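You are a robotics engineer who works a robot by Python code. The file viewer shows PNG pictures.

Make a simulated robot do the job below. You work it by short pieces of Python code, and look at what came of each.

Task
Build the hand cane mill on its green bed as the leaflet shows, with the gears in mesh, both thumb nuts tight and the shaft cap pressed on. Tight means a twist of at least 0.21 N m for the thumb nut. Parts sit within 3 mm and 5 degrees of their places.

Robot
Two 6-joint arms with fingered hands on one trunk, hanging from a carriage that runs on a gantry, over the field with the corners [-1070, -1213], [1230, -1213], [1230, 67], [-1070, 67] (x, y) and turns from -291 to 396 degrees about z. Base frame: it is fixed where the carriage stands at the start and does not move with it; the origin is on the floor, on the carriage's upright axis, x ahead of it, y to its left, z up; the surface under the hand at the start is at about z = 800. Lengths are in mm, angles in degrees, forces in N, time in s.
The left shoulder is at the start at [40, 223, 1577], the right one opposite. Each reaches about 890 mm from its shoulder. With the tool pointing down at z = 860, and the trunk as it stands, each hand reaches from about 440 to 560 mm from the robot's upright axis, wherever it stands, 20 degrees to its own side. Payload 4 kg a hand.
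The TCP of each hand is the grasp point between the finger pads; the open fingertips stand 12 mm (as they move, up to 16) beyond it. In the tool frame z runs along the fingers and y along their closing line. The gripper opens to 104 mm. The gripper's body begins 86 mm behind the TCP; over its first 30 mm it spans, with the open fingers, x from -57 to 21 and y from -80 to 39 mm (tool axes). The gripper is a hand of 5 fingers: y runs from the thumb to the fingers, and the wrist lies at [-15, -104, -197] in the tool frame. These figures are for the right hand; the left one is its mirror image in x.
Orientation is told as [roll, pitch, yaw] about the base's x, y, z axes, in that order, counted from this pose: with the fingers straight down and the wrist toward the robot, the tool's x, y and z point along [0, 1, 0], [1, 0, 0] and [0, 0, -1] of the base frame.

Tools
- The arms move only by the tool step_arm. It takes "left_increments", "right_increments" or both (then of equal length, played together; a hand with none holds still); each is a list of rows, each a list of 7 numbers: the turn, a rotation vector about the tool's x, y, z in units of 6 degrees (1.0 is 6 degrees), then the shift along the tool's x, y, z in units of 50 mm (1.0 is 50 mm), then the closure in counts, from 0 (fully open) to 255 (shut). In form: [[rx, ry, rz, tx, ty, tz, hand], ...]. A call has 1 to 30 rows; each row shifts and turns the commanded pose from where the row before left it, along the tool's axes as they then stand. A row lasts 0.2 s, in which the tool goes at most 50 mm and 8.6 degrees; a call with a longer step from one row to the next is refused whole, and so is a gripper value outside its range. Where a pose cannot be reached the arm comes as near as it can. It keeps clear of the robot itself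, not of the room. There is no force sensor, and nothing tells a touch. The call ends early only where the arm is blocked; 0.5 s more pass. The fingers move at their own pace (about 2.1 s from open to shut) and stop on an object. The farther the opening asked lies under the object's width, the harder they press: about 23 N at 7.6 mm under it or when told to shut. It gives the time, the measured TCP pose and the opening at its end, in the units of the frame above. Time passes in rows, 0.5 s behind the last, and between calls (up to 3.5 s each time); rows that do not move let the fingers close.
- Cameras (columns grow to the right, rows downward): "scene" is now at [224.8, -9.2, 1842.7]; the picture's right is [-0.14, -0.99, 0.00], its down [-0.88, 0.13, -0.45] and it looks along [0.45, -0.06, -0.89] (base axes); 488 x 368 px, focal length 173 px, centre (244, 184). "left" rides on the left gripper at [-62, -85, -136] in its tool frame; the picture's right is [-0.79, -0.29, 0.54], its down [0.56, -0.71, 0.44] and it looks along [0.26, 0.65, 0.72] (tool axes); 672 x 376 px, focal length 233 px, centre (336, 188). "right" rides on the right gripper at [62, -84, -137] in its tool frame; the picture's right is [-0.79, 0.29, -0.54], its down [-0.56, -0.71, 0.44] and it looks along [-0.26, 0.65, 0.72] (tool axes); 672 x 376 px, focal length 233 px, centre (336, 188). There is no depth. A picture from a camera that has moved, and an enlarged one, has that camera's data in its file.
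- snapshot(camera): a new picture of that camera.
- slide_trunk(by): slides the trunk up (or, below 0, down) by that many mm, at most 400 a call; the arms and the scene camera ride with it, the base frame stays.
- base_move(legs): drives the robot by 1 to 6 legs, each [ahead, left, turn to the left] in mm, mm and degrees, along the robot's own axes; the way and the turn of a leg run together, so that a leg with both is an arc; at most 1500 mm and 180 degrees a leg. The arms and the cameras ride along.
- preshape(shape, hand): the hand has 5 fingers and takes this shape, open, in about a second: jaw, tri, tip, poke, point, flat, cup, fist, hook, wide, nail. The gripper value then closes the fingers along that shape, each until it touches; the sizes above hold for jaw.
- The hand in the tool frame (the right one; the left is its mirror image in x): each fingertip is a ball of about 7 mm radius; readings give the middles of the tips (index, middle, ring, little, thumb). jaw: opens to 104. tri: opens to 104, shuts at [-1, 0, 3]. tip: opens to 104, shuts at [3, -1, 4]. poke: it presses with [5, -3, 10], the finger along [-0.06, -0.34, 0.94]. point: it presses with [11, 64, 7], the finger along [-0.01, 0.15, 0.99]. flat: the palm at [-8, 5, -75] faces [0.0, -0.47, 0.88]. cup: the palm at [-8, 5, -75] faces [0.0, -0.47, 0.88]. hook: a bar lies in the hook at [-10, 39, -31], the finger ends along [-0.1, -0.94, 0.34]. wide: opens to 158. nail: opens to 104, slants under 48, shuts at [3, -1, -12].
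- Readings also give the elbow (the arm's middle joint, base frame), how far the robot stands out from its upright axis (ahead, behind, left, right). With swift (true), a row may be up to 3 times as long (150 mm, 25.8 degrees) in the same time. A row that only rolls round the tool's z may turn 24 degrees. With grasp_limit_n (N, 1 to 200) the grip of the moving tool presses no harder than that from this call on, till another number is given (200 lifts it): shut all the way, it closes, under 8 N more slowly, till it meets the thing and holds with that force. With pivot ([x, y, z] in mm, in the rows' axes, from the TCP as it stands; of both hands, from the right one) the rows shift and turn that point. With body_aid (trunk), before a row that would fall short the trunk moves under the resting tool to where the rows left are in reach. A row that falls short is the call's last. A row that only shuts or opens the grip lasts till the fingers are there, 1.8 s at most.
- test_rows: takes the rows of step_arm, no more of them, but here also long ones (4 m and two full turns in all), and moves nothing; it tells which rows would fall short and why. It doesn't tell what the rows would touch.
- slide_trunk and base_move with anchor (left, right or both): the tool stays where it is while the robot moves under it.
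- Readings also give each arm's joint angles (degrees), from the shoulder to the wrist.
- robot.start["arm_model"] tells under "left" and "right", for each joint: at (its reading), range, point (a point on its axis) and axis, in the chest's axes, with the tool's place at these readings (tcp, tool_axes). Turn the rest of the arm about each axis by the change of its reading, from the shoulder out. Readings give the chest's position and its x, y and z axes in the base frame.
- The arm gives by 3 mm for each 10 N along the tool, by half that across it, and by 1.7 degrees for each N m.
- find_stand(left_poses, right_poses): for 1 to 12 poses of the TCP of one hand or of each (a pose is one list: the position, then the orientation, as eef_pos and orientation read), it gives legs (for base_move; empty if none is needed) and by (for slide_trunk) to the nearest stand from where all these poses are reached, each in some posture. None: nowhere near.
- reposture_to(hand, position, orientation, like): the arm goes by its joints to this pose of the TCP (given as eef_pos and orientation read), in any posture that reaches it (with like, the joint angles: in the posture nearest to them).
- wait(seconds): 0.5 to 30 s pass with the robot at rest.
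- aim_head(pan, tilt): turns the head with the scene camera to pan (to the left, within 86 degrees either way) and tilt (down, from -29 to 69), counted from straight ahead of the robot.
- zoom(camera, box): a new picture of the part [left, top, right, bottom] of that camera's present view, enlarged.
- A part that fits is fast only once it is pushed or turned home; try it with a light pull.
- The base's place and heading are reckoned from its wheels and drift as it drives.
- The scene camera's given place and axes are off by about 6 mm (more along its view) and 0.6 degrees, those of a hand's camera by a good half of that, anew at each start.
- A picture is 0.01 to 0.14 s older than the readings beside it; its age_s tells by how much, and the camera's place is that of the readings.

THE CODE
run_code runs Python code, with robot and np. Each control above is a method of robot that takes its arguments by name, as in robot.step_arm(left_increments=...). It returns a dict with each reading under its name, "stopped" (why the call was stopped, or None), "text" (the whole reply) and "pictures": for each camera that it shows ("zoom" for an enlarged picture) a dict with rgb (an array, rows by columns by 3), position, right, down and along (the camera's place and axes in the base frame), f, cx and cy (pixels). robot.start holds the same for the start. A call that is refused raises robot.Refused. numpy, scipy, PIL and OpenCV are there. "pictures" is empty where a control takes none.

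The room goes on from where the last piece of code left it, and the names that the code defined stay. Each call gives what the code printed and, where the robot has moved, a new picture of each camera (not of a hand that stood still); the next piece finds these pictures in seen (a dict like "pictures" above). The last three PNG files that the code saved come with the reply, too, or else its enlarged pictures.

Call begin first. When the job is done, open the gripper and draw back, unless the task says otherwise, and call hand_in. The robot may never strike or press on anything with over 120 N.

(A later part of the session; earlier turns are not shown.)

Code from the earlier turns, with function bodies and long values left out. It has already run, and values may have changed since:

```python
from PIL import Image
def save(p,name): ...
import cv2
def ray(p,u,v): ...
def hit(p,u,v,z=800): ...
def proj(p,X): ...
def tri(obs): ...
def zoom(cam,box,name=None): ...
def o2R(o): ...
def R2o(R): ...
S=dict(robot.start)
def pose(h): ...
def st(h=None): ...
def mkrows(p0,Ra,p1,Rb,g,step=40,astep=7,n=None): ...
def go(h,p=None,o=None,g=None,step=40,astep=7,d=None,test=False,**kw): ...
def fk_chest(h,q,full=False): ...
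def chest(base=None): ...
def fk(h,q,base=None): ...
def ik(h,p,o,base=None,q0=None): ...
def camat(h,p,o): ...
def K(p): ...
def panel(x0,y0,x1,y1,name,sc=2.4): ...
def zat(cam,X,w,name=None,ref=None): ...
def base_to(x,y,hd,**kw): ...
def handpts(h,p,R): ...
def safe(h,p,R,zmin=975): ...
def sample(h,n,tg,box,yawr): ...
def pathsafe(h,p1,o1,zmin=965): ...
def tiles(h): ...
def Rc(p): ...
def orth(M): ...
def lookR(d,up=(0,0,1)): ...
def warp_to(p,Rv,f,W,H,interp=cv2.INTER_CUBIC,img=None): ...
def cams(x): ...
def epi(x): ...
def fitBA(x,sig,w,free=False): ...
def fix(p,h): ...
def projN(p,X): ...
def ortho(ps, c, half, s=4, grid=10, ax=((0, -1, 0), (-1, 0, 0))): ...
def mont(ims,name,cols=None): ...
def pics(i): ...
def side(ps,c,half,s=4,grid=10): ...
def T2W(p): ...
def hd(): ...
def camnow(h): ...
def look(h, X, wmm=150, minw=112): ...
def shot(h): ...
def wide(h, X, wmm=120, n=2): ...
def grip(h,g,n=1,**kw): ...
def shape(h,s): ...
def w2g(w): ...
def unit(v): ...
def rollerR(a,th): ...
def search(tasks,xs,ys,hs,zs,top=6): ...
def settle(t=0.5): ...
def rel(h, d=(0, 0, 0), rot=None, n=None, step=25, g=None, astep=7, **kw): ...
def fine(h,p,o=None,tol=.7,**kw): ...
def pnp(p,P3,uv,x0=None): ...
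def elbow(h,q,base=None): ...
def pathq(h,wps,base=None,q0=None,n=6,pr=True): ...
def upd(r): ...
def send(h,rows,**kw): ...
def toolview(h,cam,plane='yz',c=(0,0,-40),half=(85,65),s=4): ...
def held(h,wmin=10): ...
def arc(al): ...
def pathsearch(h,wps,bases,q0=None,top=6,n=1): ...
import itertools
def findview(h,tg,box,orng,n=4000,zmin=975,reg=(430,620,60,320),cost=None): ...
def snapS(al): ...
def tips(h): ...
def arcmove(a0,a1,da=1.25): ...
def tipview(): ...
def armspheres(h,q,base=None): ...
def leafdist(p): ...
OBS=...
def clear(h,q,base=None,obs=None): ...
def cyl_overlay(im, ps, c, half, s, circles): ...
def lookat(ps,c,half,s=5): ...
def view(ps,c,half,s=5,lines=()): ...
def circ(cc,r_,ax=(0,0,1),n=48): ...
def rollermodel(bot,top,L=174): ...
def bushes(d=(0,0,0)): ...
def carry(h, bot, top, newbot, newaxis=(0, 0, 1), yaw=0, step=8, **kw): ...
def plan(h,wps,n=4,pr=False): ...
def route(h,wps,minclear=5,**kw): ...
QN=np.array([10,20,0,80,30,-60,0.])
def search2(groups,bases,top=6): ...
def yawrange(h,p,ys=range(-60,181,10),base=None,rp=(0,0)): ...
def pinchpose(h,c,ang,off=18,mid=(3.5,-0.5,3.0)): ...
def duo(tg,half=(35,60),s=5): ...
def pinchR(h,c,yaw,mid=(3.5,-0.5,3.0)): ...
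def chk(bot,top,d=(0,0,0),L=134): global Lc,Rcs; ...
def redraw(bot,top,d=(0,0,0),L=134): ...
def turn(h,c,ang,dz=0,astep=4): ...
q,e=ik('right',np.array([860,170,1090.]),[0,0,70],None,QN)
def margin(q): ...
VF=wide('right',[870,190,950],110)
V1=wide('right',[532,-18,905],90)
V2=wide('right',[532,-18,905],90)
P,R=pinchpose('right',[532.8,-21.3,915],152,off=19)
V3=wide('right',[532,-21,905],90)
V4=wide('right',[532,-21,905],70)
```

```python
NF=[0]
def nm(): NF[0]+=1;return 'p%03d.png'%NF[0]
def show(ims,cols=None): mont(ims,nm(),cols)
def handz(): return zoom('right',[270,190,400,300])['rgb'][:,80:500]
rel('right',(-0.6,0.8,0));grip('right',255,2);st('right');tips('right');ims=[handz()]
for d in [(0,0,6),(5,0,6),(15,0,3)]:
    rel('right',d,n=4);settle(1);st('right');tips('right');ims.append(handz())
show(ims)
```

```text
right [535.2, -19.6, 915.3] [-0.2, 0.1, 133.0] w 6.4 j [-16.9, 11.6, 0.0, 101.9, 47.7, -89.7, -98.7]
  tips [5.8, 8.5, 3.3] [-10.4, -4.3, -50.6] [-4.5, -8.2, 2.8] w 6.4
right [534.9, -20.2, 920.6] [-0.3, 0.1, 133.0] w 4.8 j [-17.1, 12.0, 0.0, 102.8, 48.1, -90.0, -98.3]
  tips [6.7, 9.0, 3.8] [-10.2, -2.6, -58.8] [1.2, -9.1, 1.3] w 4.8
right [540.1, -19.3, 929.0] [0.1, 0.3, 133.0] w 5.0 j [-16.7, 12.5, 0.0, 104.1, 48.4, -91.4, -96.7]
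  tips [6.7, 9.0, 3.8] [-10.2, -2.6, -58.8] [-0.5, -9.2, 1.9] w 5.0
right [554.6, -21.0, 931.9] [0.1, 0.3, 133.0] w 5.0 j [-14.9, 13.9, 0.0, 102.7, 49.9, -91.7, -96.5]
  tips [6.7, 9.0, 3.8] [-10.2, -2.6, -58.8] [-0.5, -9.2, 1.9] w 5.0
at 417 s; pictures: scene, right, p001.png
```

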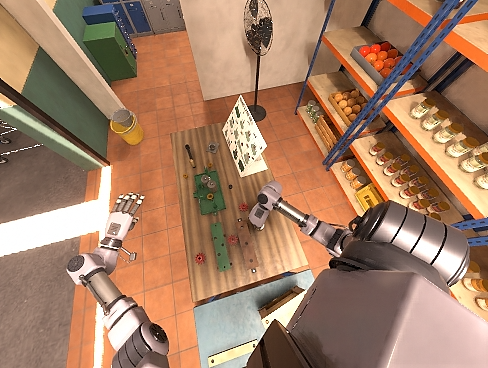

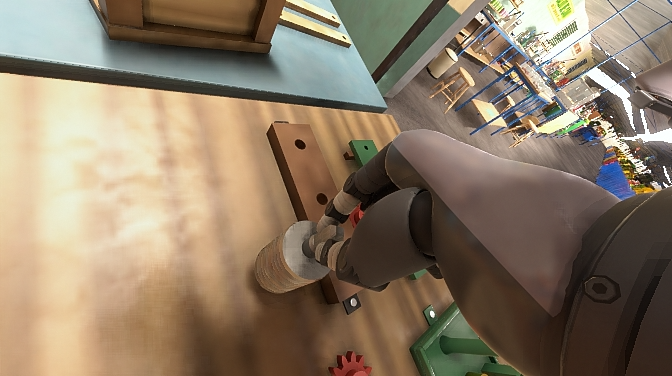

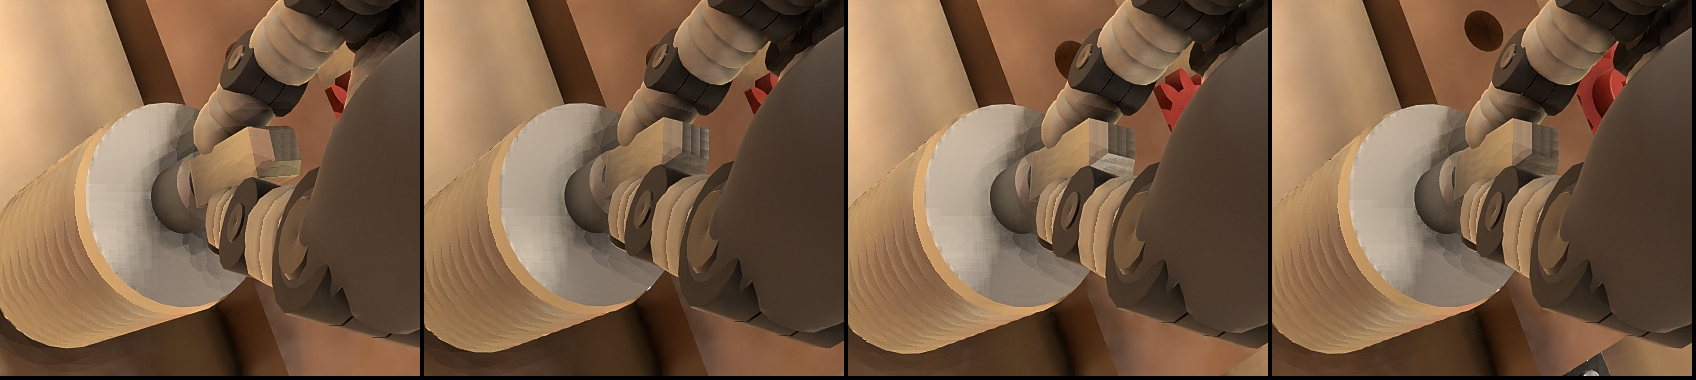

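```python
PN,RN=pinchR('right',[804.5,203.5,1075],101)
route('right',[([620,0,1000],[0,0,120]),([760,110,1075],[0,0,105]),(PN,RN)],step=12,astep=2);held('right',1.5)
upd(robot.slide_trunk(by=-72));settle();st();tips('right');print(ik('right',PN-[0,0,145],RN))
tg=np.array([807,201,870.]);print(proj(camnow('left'),tg))
chk([804.5,203.5,888],[804.5,203.5,1022],(.5,.3,0))
```

```text
left [716.4, 469.2, 1046.5] [25.3, -47.1, -46.4] w 103.7 j [34.1, 3.7, 0.0, 53.6, 90.9, -62.4, -107.8]
right [808.3, 204.1, 1006.1] [0.1, 0.0, 100.8] w 4.4 j [33.8, 3.5, 0.0, 68.7, 37.1, -87.6, -65.2]
base [203.1, 39.8, 33.9] chest [199.7, 40.8, 1467.5] t 428.1
  tips [6.7, 9.0, 3.8] [-10.2, -2.6, -58.8] [0.0, -8.0, 1.5] w 4.4
(array([ 35.75,   3.12,   0.  ,  52.5 ,  37.9 , -76.18, -74.09]), 0.0)
[567.67 163.13]
at 428 s; pictures: scene, right, left, a.png
```

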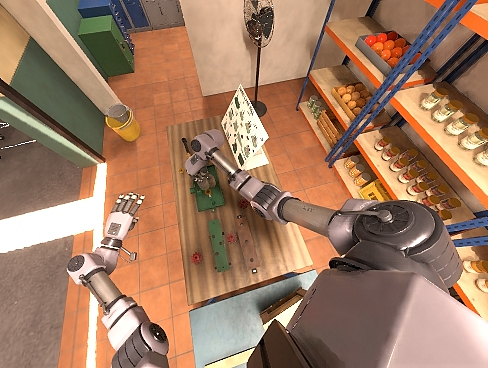

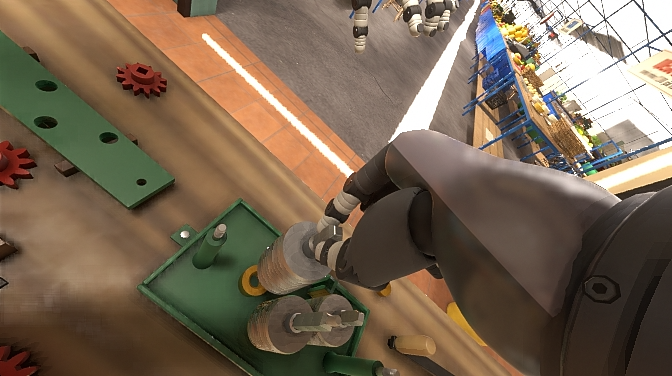

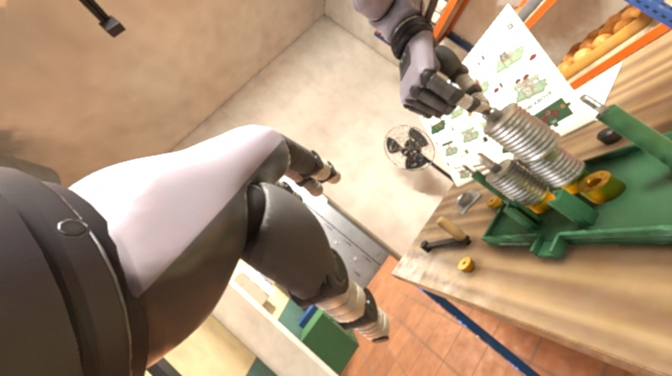

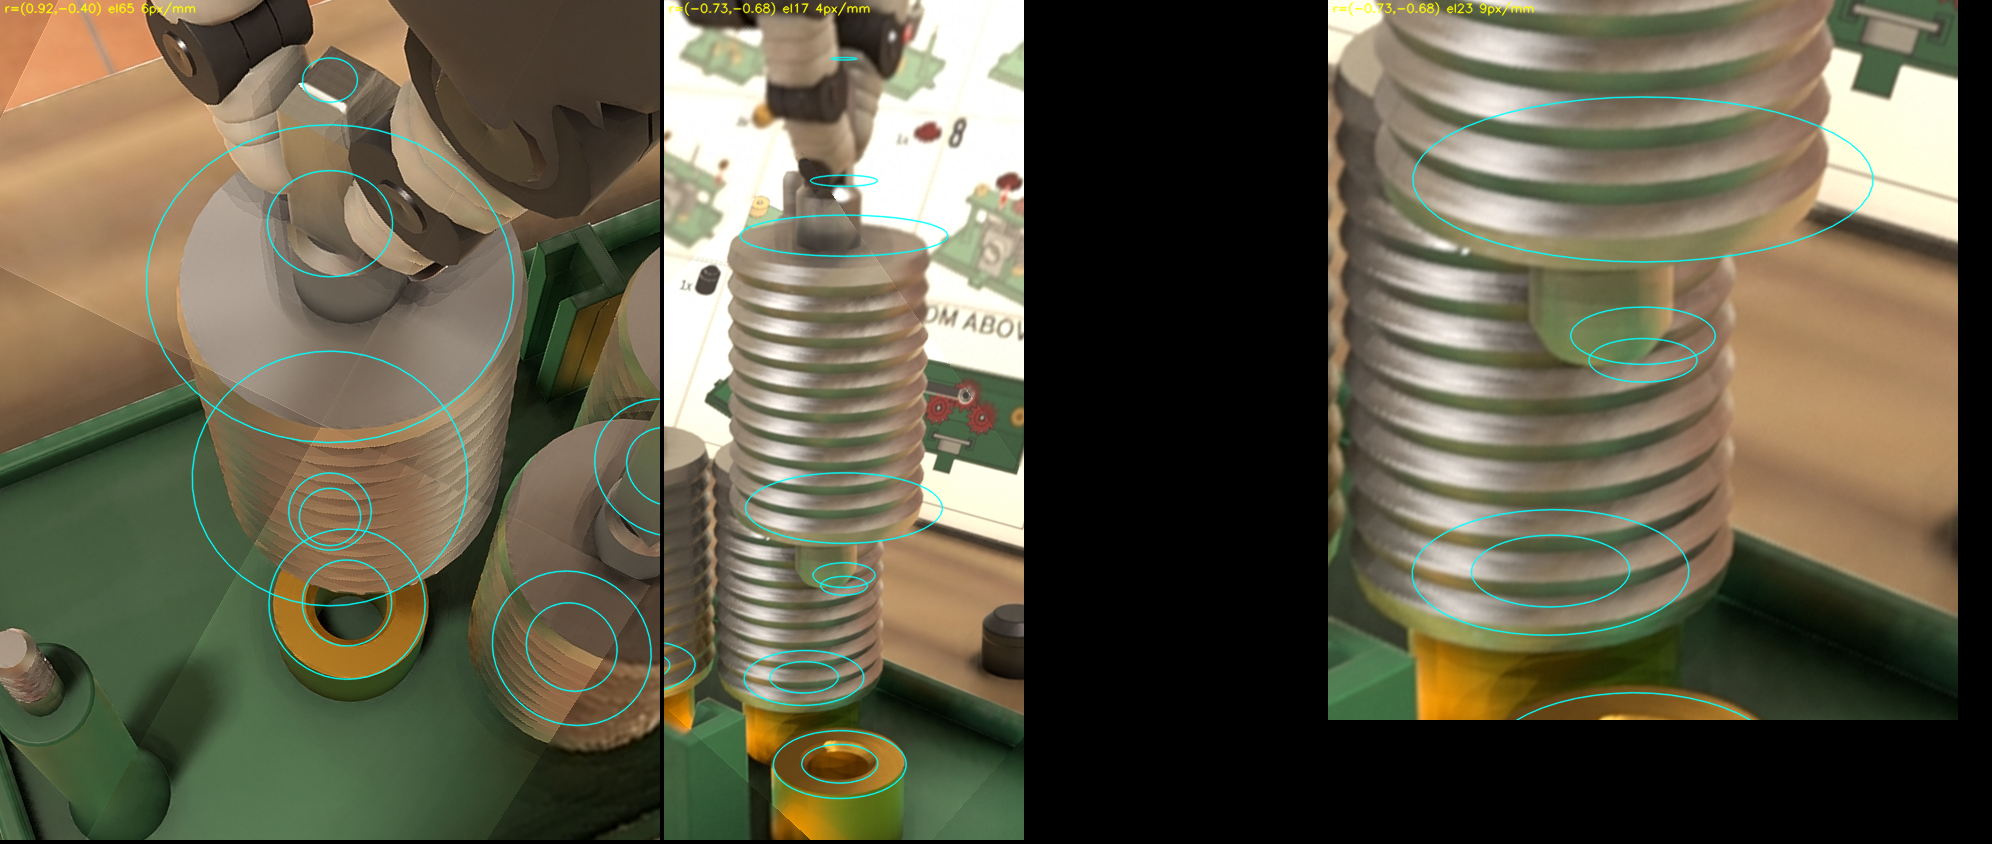

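```python
def redraw(bot,top,d=(0,0,0),L=134):
    M=rollermodel(bot,top,L)+bushes(d);b=np.array(bot)
    show([view(Rcs,b+[0,0,45],(55,70),6,M),view(Lc,b+[0,0,70],(55,105),4,M),view(Lc,b+[0,0,0],(35,40),9,M)])
rel('right',(-3.5,-1,0));rel('right',(0,0,-38),step=6);rel('right',(1.4,-1.6,-12),step=5);settle();st('right');tips('right')
chk([807.9,201.5,839],[807.9,201.5,973],(.5,.3,0))
```

```text
right [807.4, 201.2, 955.5] [0.1, 0.0, 100.8] w 4.4 j [34.0, 3.4, 0.0, 59.4, 37.6, -80.3, -70.8]
  tips [6.7, 9.0, 3.8] [-10.2, -2.6, -58.8] [0.0, -8.0, 1.5] w 4.4
at 432 s; pictures: scene, right, p002.png
```

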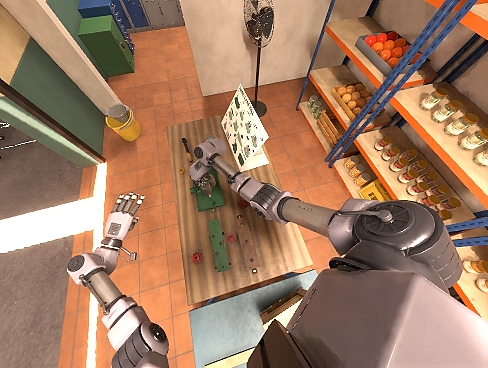

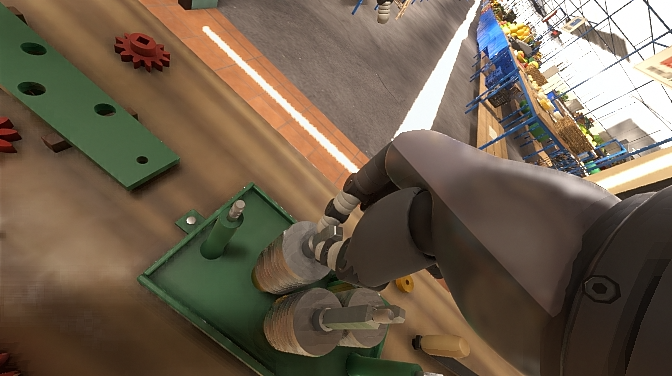

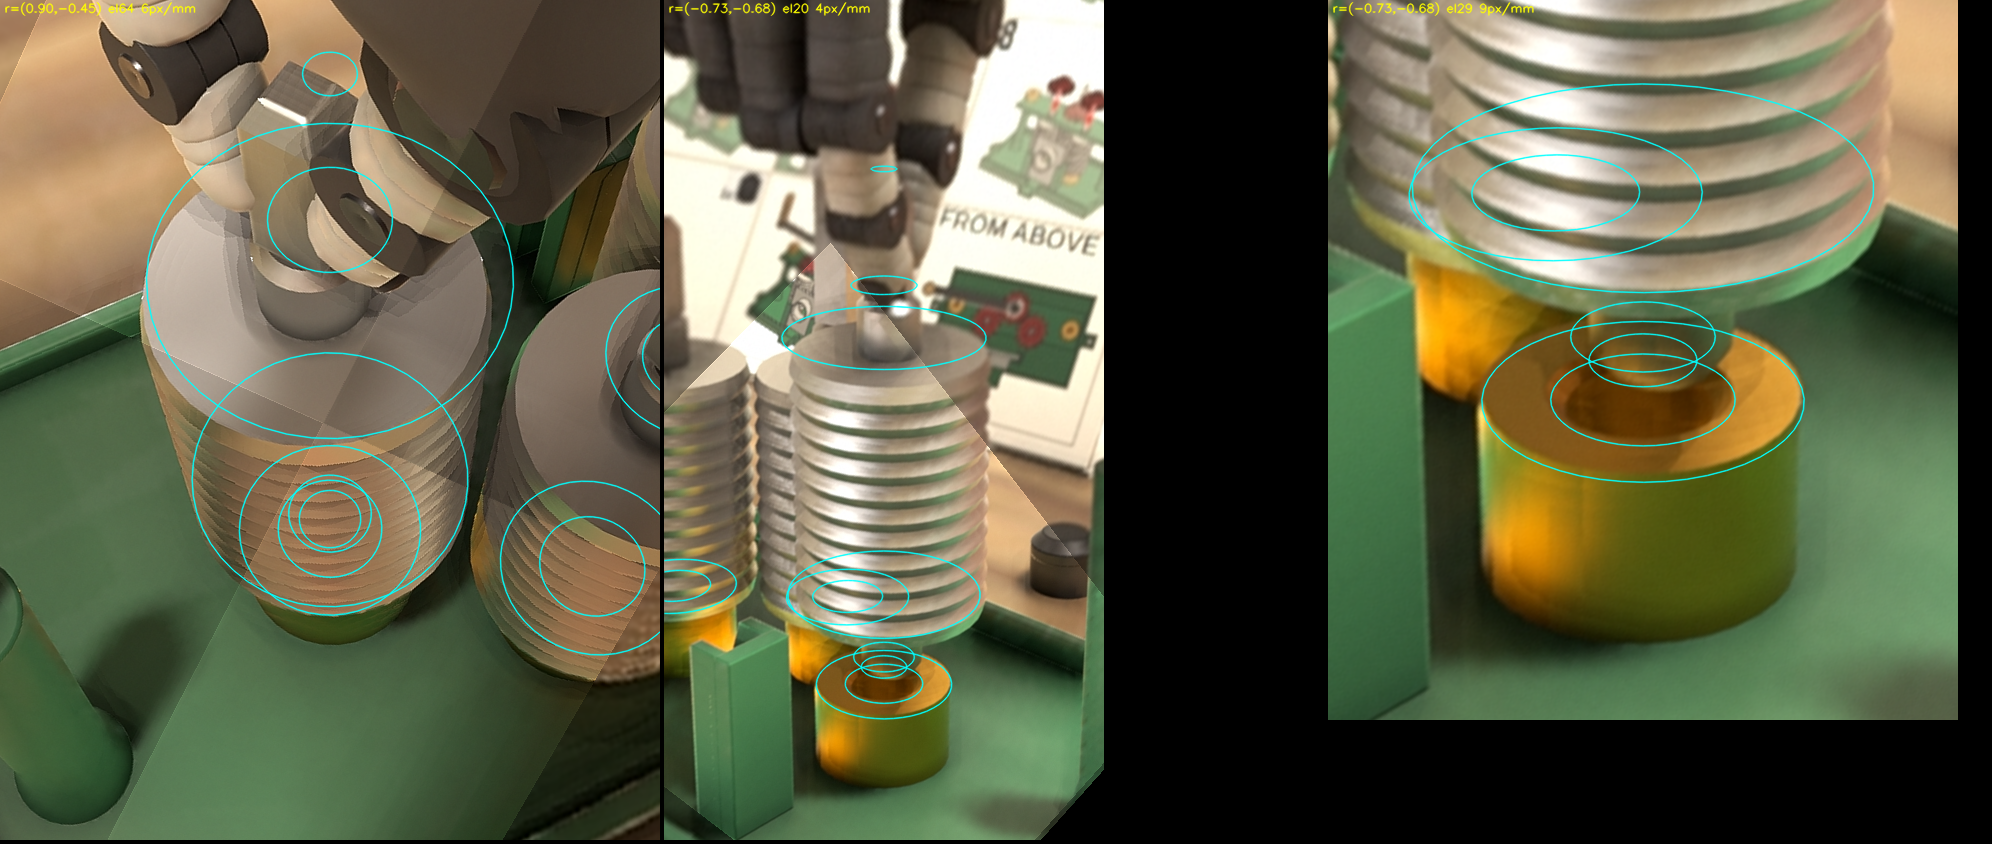

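```python
rel('right',(1.5,1.8,0),n=2);settle();b=np.array([807.9,201.5,838]);i0=view(look('left',b,80),b,(35,40),7,bushes((.5,.3,0)))
rel('right',(0,0,-10),step=2);settle();st('right');tips('right');i1=view(look('left',b,80),b,(35,40),7,bushes((.5,.3,0)))
show([i0,i1,zoom('right',[240,190,440,350])['rgb']])
```

```text
right [807.4, 202.3, 945.2] [0.1, 0.0, 100.8] w 4.4 j [34.8, 3.2, 0.0, 56.1, 37.7, -78.4, -72.2]
  tips [6.7, 9.0, 3.8] [-10.2, -2.6, -58.8] [0.0, -8.0, 1.5] w 4.4
at 435 s; pictures: scene, right
```

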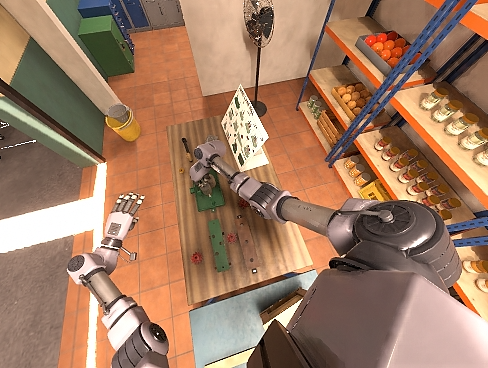

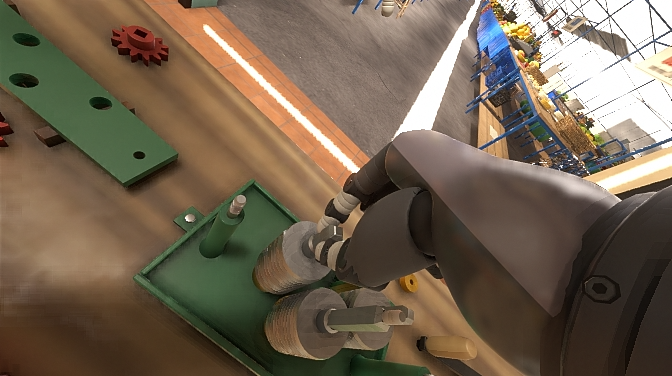

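```python
def mont(ims,name,cols=None):
    cols=cols or len(ims);rows=[]
    for k in range(0,len(ims),cols):
        r_=ims[k:k+cols];H=max(i.shape[0] for i in r_);rows.append(np.hstack([np.pad(i,((0,H+4-i.shape[0]),(0,4),(0,0))) for i in r_]))
    W=max(r_.shape[1] for r_ in rows);o=np.vstack([np.pad(r_,((0,0),(0,W-r_.shape[1]),(0,0))) for r_ in rows])
    s=min(1,1900/max(o.shape[:2]))
    if s<1: o=cv2.resize(o,None,fx=s,fy=s,interpolation=cv2.INTER_AREA)
    Image.fromarray(o).save(name)
show([i0,i1])
```

```text
at 435 s; pictures: p004.png
```

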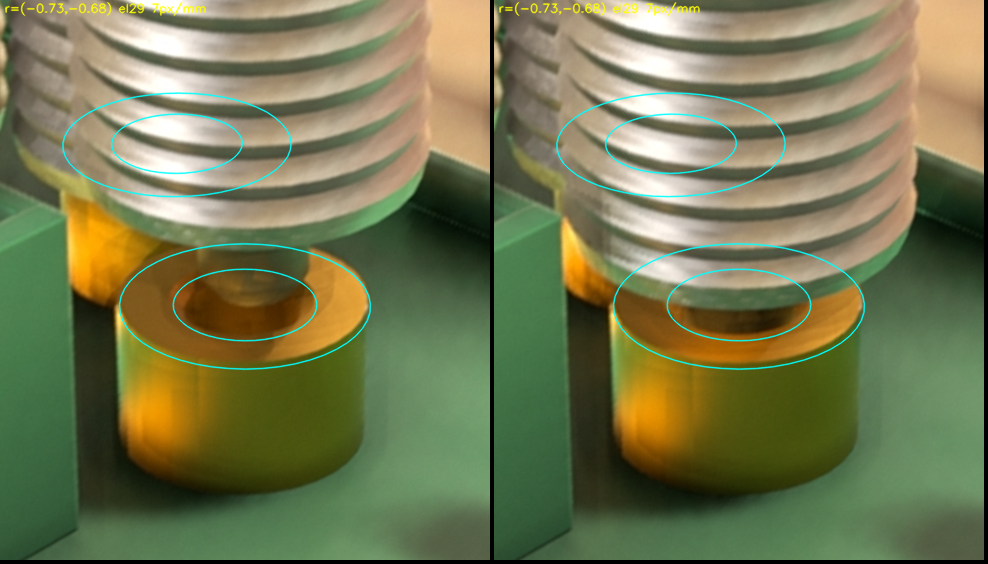

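```python
rel('right',(0.8,0,-15),step=2.5);settle();st('right');tips('right')
grip('right',w2g(14));grip('right',w2g(26));rel('right',(0,0,30),step=10);rel('right',(-5,0,70),step=20);settle();st('right')
OBS['N']=((807.6,201.3),8,947)
c=np.array([850,190,890.]);show([view(look('left',c,260),c,(140,110),3.5),view(wide('right',c,160),c,(100,100),4)])
```

```text
right [809.1, 203.4, 932.6] [0.1, 0.0, 100.8] w 4.5 j [35.6, 3.2, 0.0, 52.4, 38.1, -76.1, -74.1]
  tips [6.7, 9.0, 3.8] [-10.2, -2.6, -58.8] [0.0, -8.0, 1.5] w 4.5
right [803.2, 204.3, 1030.6] [0.3, -0.1, 100.8] w 24.6 j [32.8, 3.5, 0.0, 74.9, 37.1, -91.8, -62.0]
at 443 s; pictures: scene, right, p005.png
```

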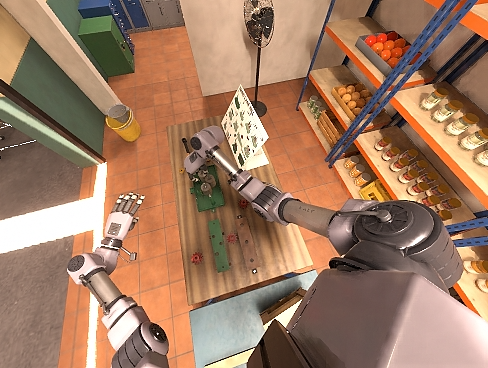

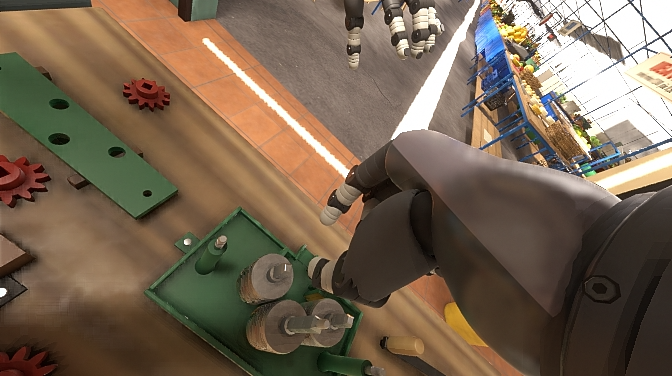

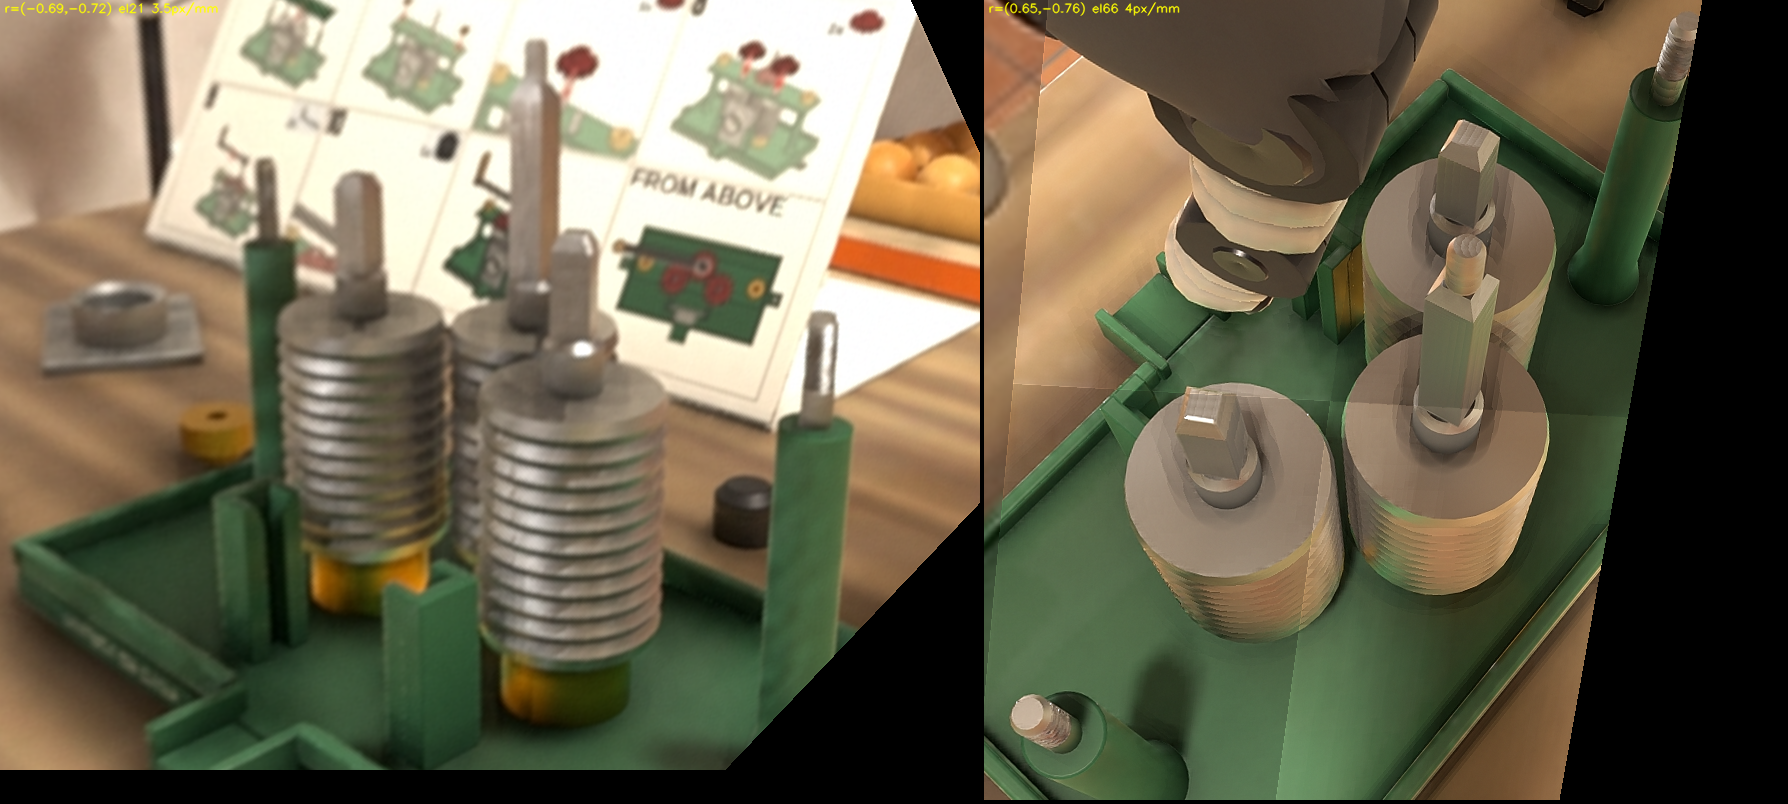

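```python
show([ortho(pics(i),[850,243,858],(22,50),7,5) for i in [0,3,6,7,8,10]])
show([ortho(pics(i),[1180,115,805],(65,65),3.5,10) for i in [0,6,7,9]])
```

```text
at 443 s; pictures: p006.png, p007.png
```

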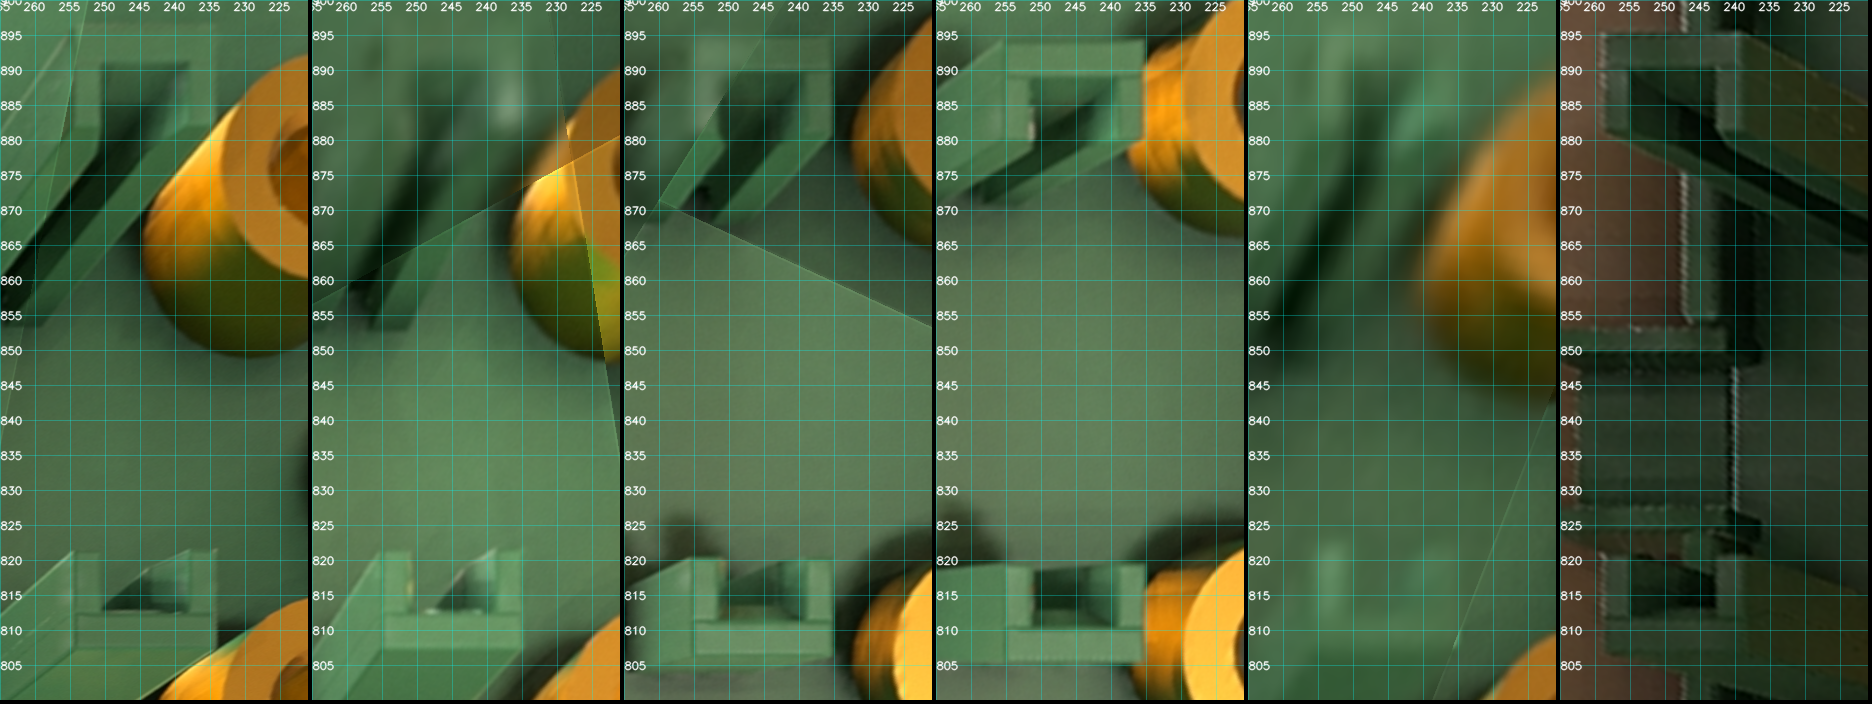

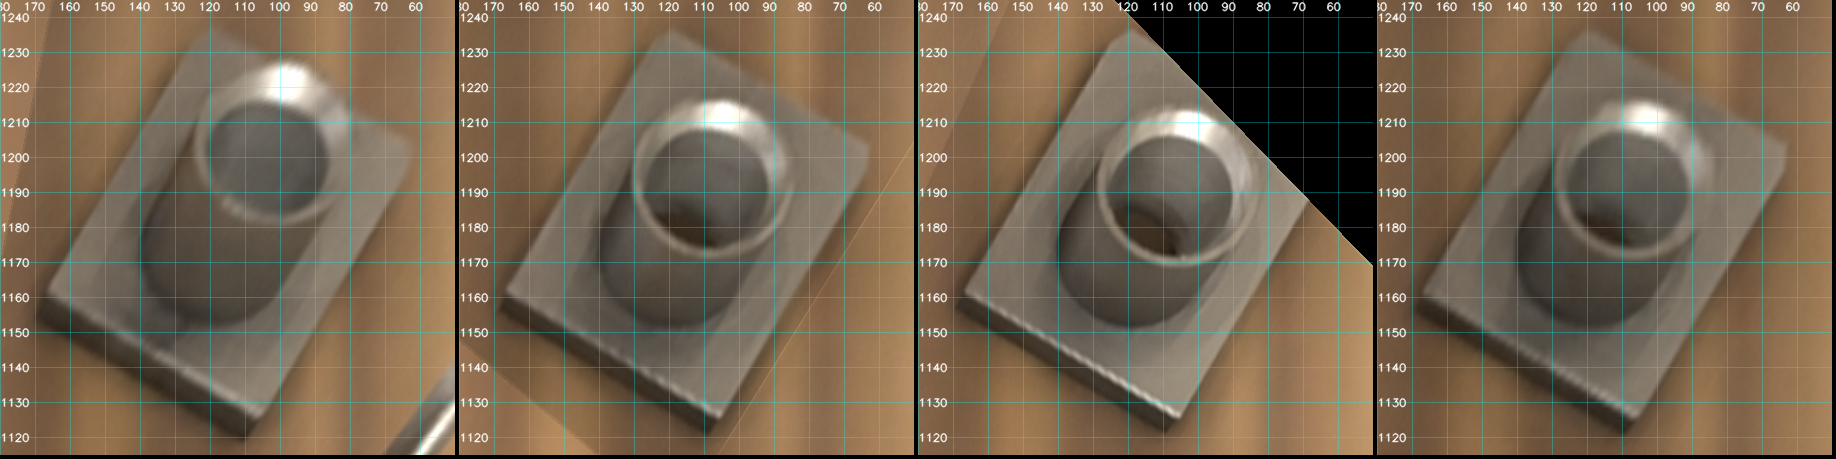

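```python
QL=np.array([10,15,0,80,50,-60,-50.])
def search(tasks,bases,top=6,q0=QL):
    res=[]
    for b in bases:
        ms=[];qs=[]
        for h,p,R in tasks:
            q,e=ik(h,np.array(p,float),R,b,q0);m=margin(q) if e<1 else -e-50;ms.append(m);qs.append(q.round().astype(int).tolist())
            if m<0: break
        res.append((round(min(ms),1),b,qs))
    res.sort(key=lambda a:-a[0])
    for r_ in res[:top]: print(*r_)
    return res
pick=[('left',[1173,119,818],[35,0,-121]),('left',[1173,130,950],[35,0,-121])]
place=[('left',[850,262,865],[-55,0,0]),('left',[850,262,980],[-55,0,0])]
BB=lambda *a:[list(b) for b in itertools.product(*a)]
_=search(pick,BB([600,680,760,840],[60],[-30,-15,0,15],[1380,1440,1500]));print()
_=search(place,BB([200,300,400,500],[-60,60],[-15,0,15,30],[1380,1440,1500]));print()
_=search(pick+place,BB([520,580,640],[0,60],[-15,0,15,30],[1380,1440,1500]))
```

```text
32.9 [600, 60, -30, 1440] [[3, 23, 0, 73, 73, -60, -129], [-5, 36, 0, 102, 75, -62, -104]]
28.7 [680, 60, -30, 1500] [[-5, 18, 0, 73, 74, -54, -136], [-17, 30, 0, 106, 69, -56, -110]]
23.8 [600, 60, -30, 1380] [[-1, 27, 0, 88, 72, -62, -116], [-7, 44, 0, 111, 77, -61, -95]]
19.6 [600, 60, -15, 1380] [[16, 9, 0, 74, 56, -76, -126], [15, 14, 0, 99, 58, -89, -107]]
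19.5 [600, 60, -30, 1500] [[12, 20, 0, 50, 77, -58, -146], [-3, 30, 0, 91, 74, -62, -115]]
18.6 [600, 60, -15, 1440] [[21, 8, 0, 56, 58, -69, -138], [14, 12, 0, 90, 57, -83, -115]]

37.8 [400, -60, 0, 1440] [[5, 29, 0, 63, 100, -56, -28], [-6, 41, 0, 93, 98, -49, -3]]
33.8 [200, 60, -15, 1380] [[18, 28, 0, 59, 89, -47, -11], [10, 36, 0, 86, 79, -48, 17]]
32.0 [500, -60, 0, 1500] [[-4, 30, 0, 58, 112, -56, -44], [-21, 44, 0, 93, 113, -42, -21]]
31.6 [400, -60, 0, 1380] [[-2, 35, 0, 81, 98, -53, -14], [-10, 49, 0, 103, 99, -44, 7]]
31.6 [500, -60, 15, 1440] [[3, 21, 0, 72, 87, -65, -26], [-4, 29, 0, 100, 86, -64, -3]]
30.6 [300, -60, 0, 1380] [[21, 27, 0, 56, 90, -61, -20], [13, 35, 0, 84, 86, -61, 5]]

1.5 [640, 60, 0, 1440] [[27, -6, 0, 46, 46, -72, -145], [19, -7, 0, 83, 42, -93, -125], [-39, 27, 0, 104, 102, -36, -31], [-53, 43, 0, 129, 90, -20, -6]]
-1.0 [580, 60, -15, 1380] [[20, 9, 0, 68, 56, -76, -128], [18, 14, 0, 94, 58, -89, -108], [-52, 48, 0, 109, 161, -16, -66]]
-1.4 [580, 60, 0, 1380] [[37, -6, 0, 41, 46, -74, -141], [31, -7, 0, 76, 43, -95, -121], [-37, 30, 0, 115, 86, -35, -8], [-48, 47, 0, 136, 68, -21, 25]]
-8.4 [640, 60, 0, 1380] [[21, -7, 0, 67, 42, -82, -134], [20, -8, 0, 93, 41, -101, -118], [-47, 34, 0, 118, 97, -29, -19], [-63, 54, 0, 140, 66, -7, 22]]
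-11.0 [580, 0, -15, 1440] [[26, 14, 0, 47, 65, -71, -145], [16, 20, 0, 84, 66, -83, -119], [-44, 44, 0, 89, 157, -32, -66], [-66, 47, 0, 111, 5, 23, 83]]
-51.1 [640, 0, -15, 1440] [[10, 14, 0, 69, 64, -71, -136], [4, 22, 0, 99, 67, -80, -114], [-51, 42, 0, 89, 164, -35, -76]]
at 443 s; pictures: none, as the robot has not moved
```

```python
route('right',[([760,120,1120],[0,0,70]),(T2W([420,-330,1120]),[0,0,hd()])])
route('left',[(T2W([480,320,1120]),[0,0,hd()-30])])
shape('left','tri');grip('left',w2g(58))
upd(robot.base_move(legs=[[0,0,-25-hd()]]));base_to(620,55,-25);upd(robot.slide_trunk(by=float(1445-S['chest position'][2])));upd(robot.aim_head(pan=20,tilt=65));st()
```

```text
left [1189.7, 146.2, 1096.6] [0.3, 0.0, -54.6] w 57.2 j [7.4, 29.4, 0.0, 120.5, 42.9, -87.0, -10.5]
right [860.0, -420.5, 1096.2] [0.3, -0.4, -24.7] w 24.6 j [-5.5, 24.3, 0.0, 134.0, 17.9, -88.5, 16.7]
base [621.8, 52.1, -24.9] chest [619.3, 55.0, 1444.8] t 460.6
at 461 s; pictures: scene, right, left
```

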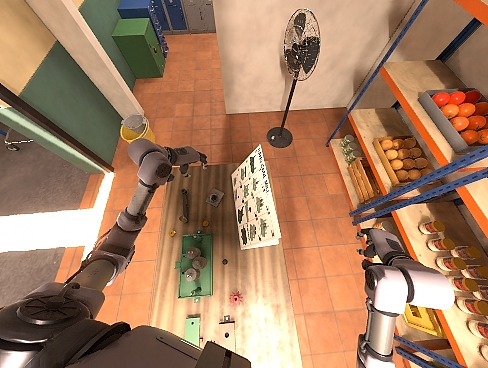

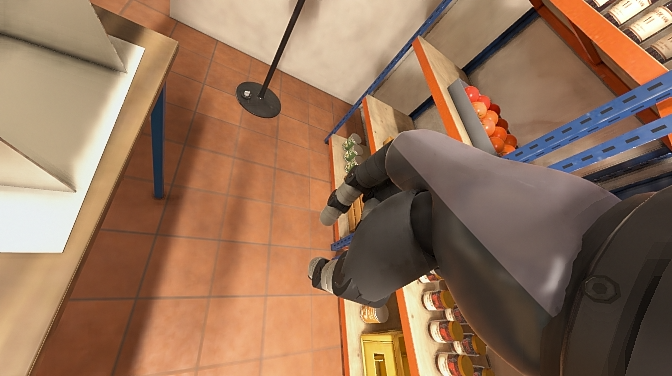

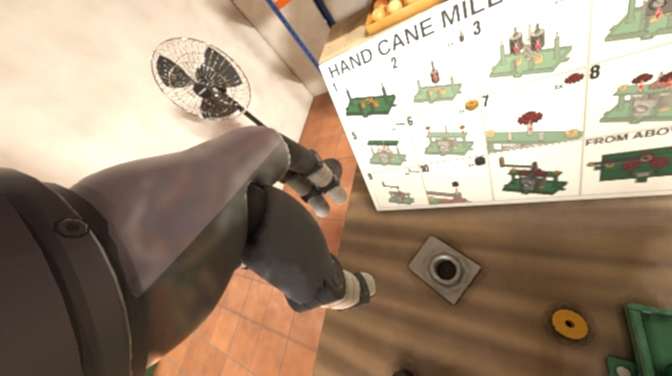

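```python
route('left',[([1220,170,960],[0,0,-70])]);V1=wide('left',[1180,115,810],120)
route('left',[([1185,135,900],[35,0,-121])]);V2=wide('left',[1180,115,810],120);st('left')
show([ortho(W_,[1180,115,z_],(65,65),5,10) for z_ in (806,826) for W_ in (V1,V2)],2)
```

```text
left [1186.3, 135.3, 899.7] [35.2, -0.1, -121.0] w 57.2 j [2.1, 24.6, 0.0, 89.4, 69.0, -68.2, -116.9]
at 465 s; pictures: scene, left, p008.png
```

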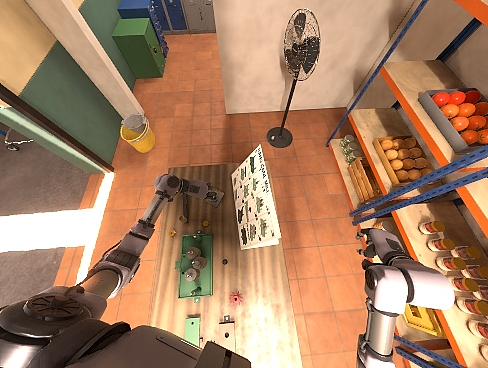

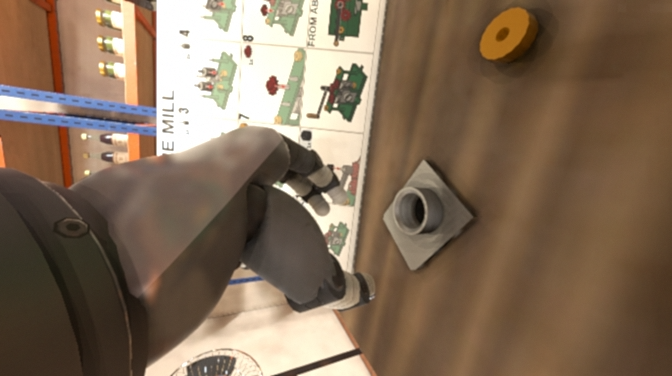

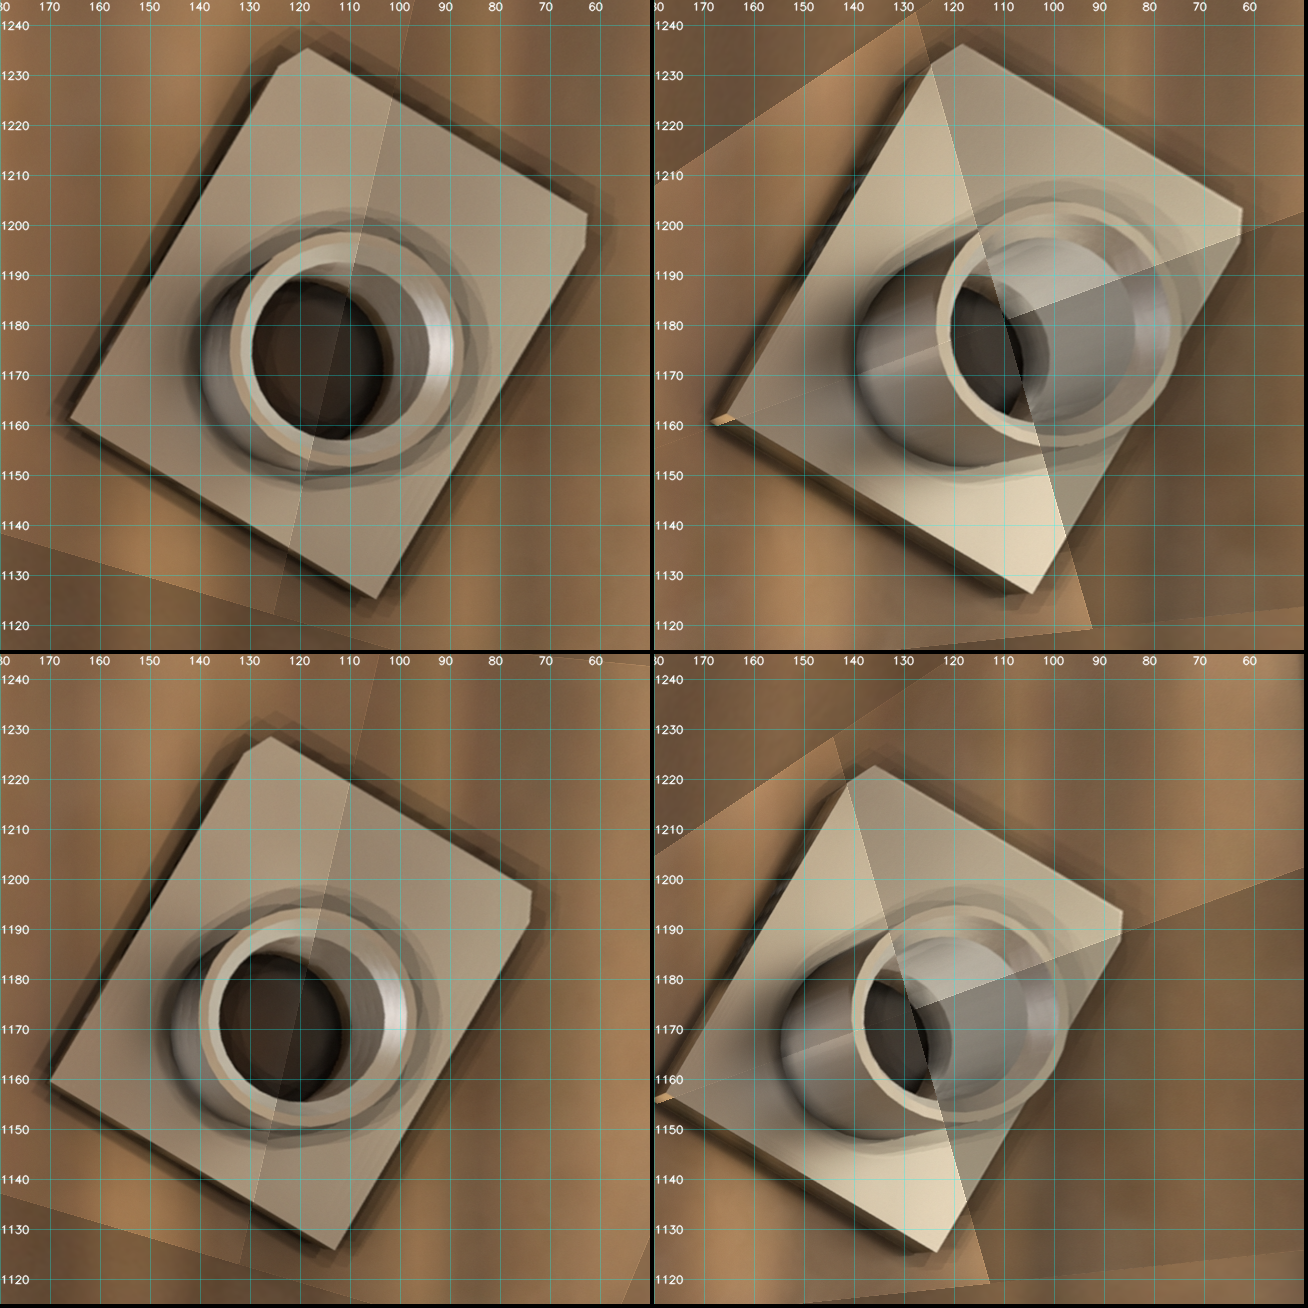

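```python
Rf=o2R([35,0,-120.5]);Pf=np.array([1172.7,118.6,819])-Rf@np.array([0.5,-0.5,3.5])
go('left',Pf+[0,0,30],Rf,step=20);go('left',Pf,Rf,step=8);settle();st('left');print(Pf)
def handzl(): return zoom('left',[250,150,490,320])['rgb']
ims=[handzl()];grip('left',255,2,grasp_limit_n=200);st('left');tips('left');ims.append(handzl())
rel('left',(0,0,10),n=4);settle(1);st('left');tips('left');ims.append(handzl());show(ims)
```

```text
left [1169.8, 119.4, 822.1] [34.5, 0.2, -120.4] w 57.2 j [4.8, 17.8, 0.0, 74.6, 66.6, -63.6, -128.5]
[1170.36  119.4   821.58]
left [1169.6, 119.4, 822.0] [34.5, 0.2, -120.4] w 43.1 j [4.8, 17.8, 0.0, 74.6, 66.6, -63.6, -128.5]
  tips [-7.3, 31.6, 3.4] [10.1, 23.0, 2.8] [0.2, -29.9, 3.6] w 43.1
left [1170.1, 119.1, 832.3] [34.5, 0.1, -120.4] w 37.9 j [4.0, 18.2, 0.0, 77.3, 66.2, -64.3, -126.4]
  tips [-7.3, 31.6, 3.4] [9.8, 21.8, 3.3] [-0.1, -29.1, 2.3] w 37.9
at 472 s; pictures: scene, left, p009.png
```

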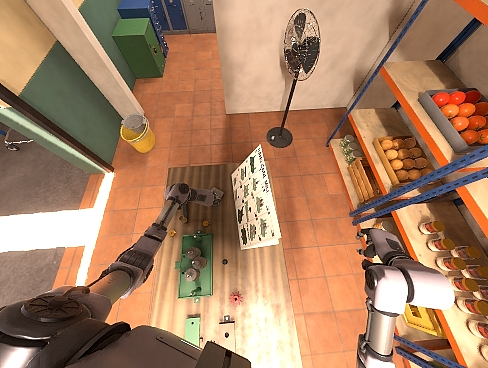

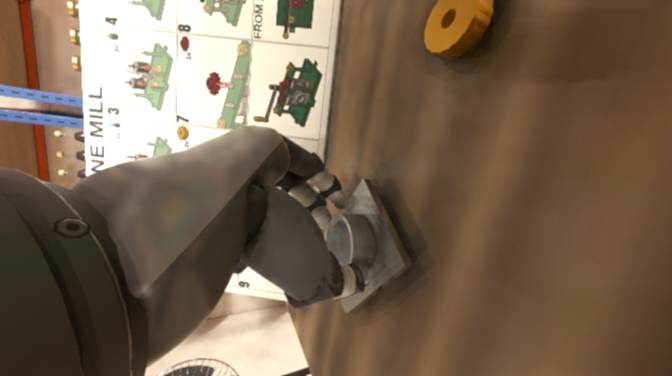

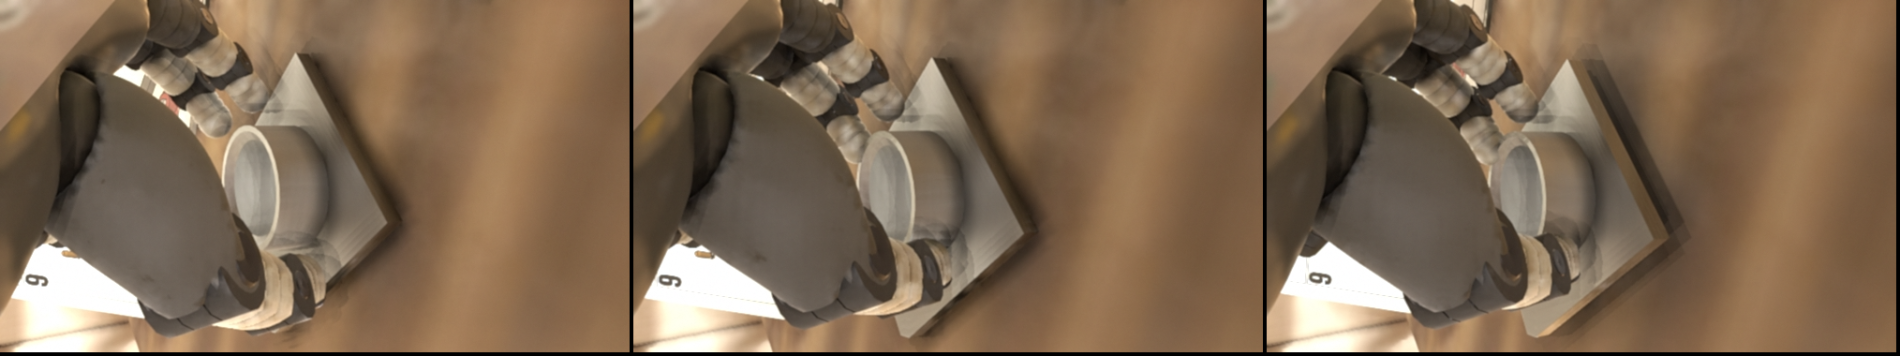

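```python
rel('left',(0,0,-10),n=4);grip('left',w2g(58));rel('left',(0,0,15),n=2);settle()
V1=wide('left',[1175,118,810],100);show([ortho(V1,[1175,118,826],(45,45),6,5)])
```

```text
at 476 s; pictures: scene, left, p010.png
```

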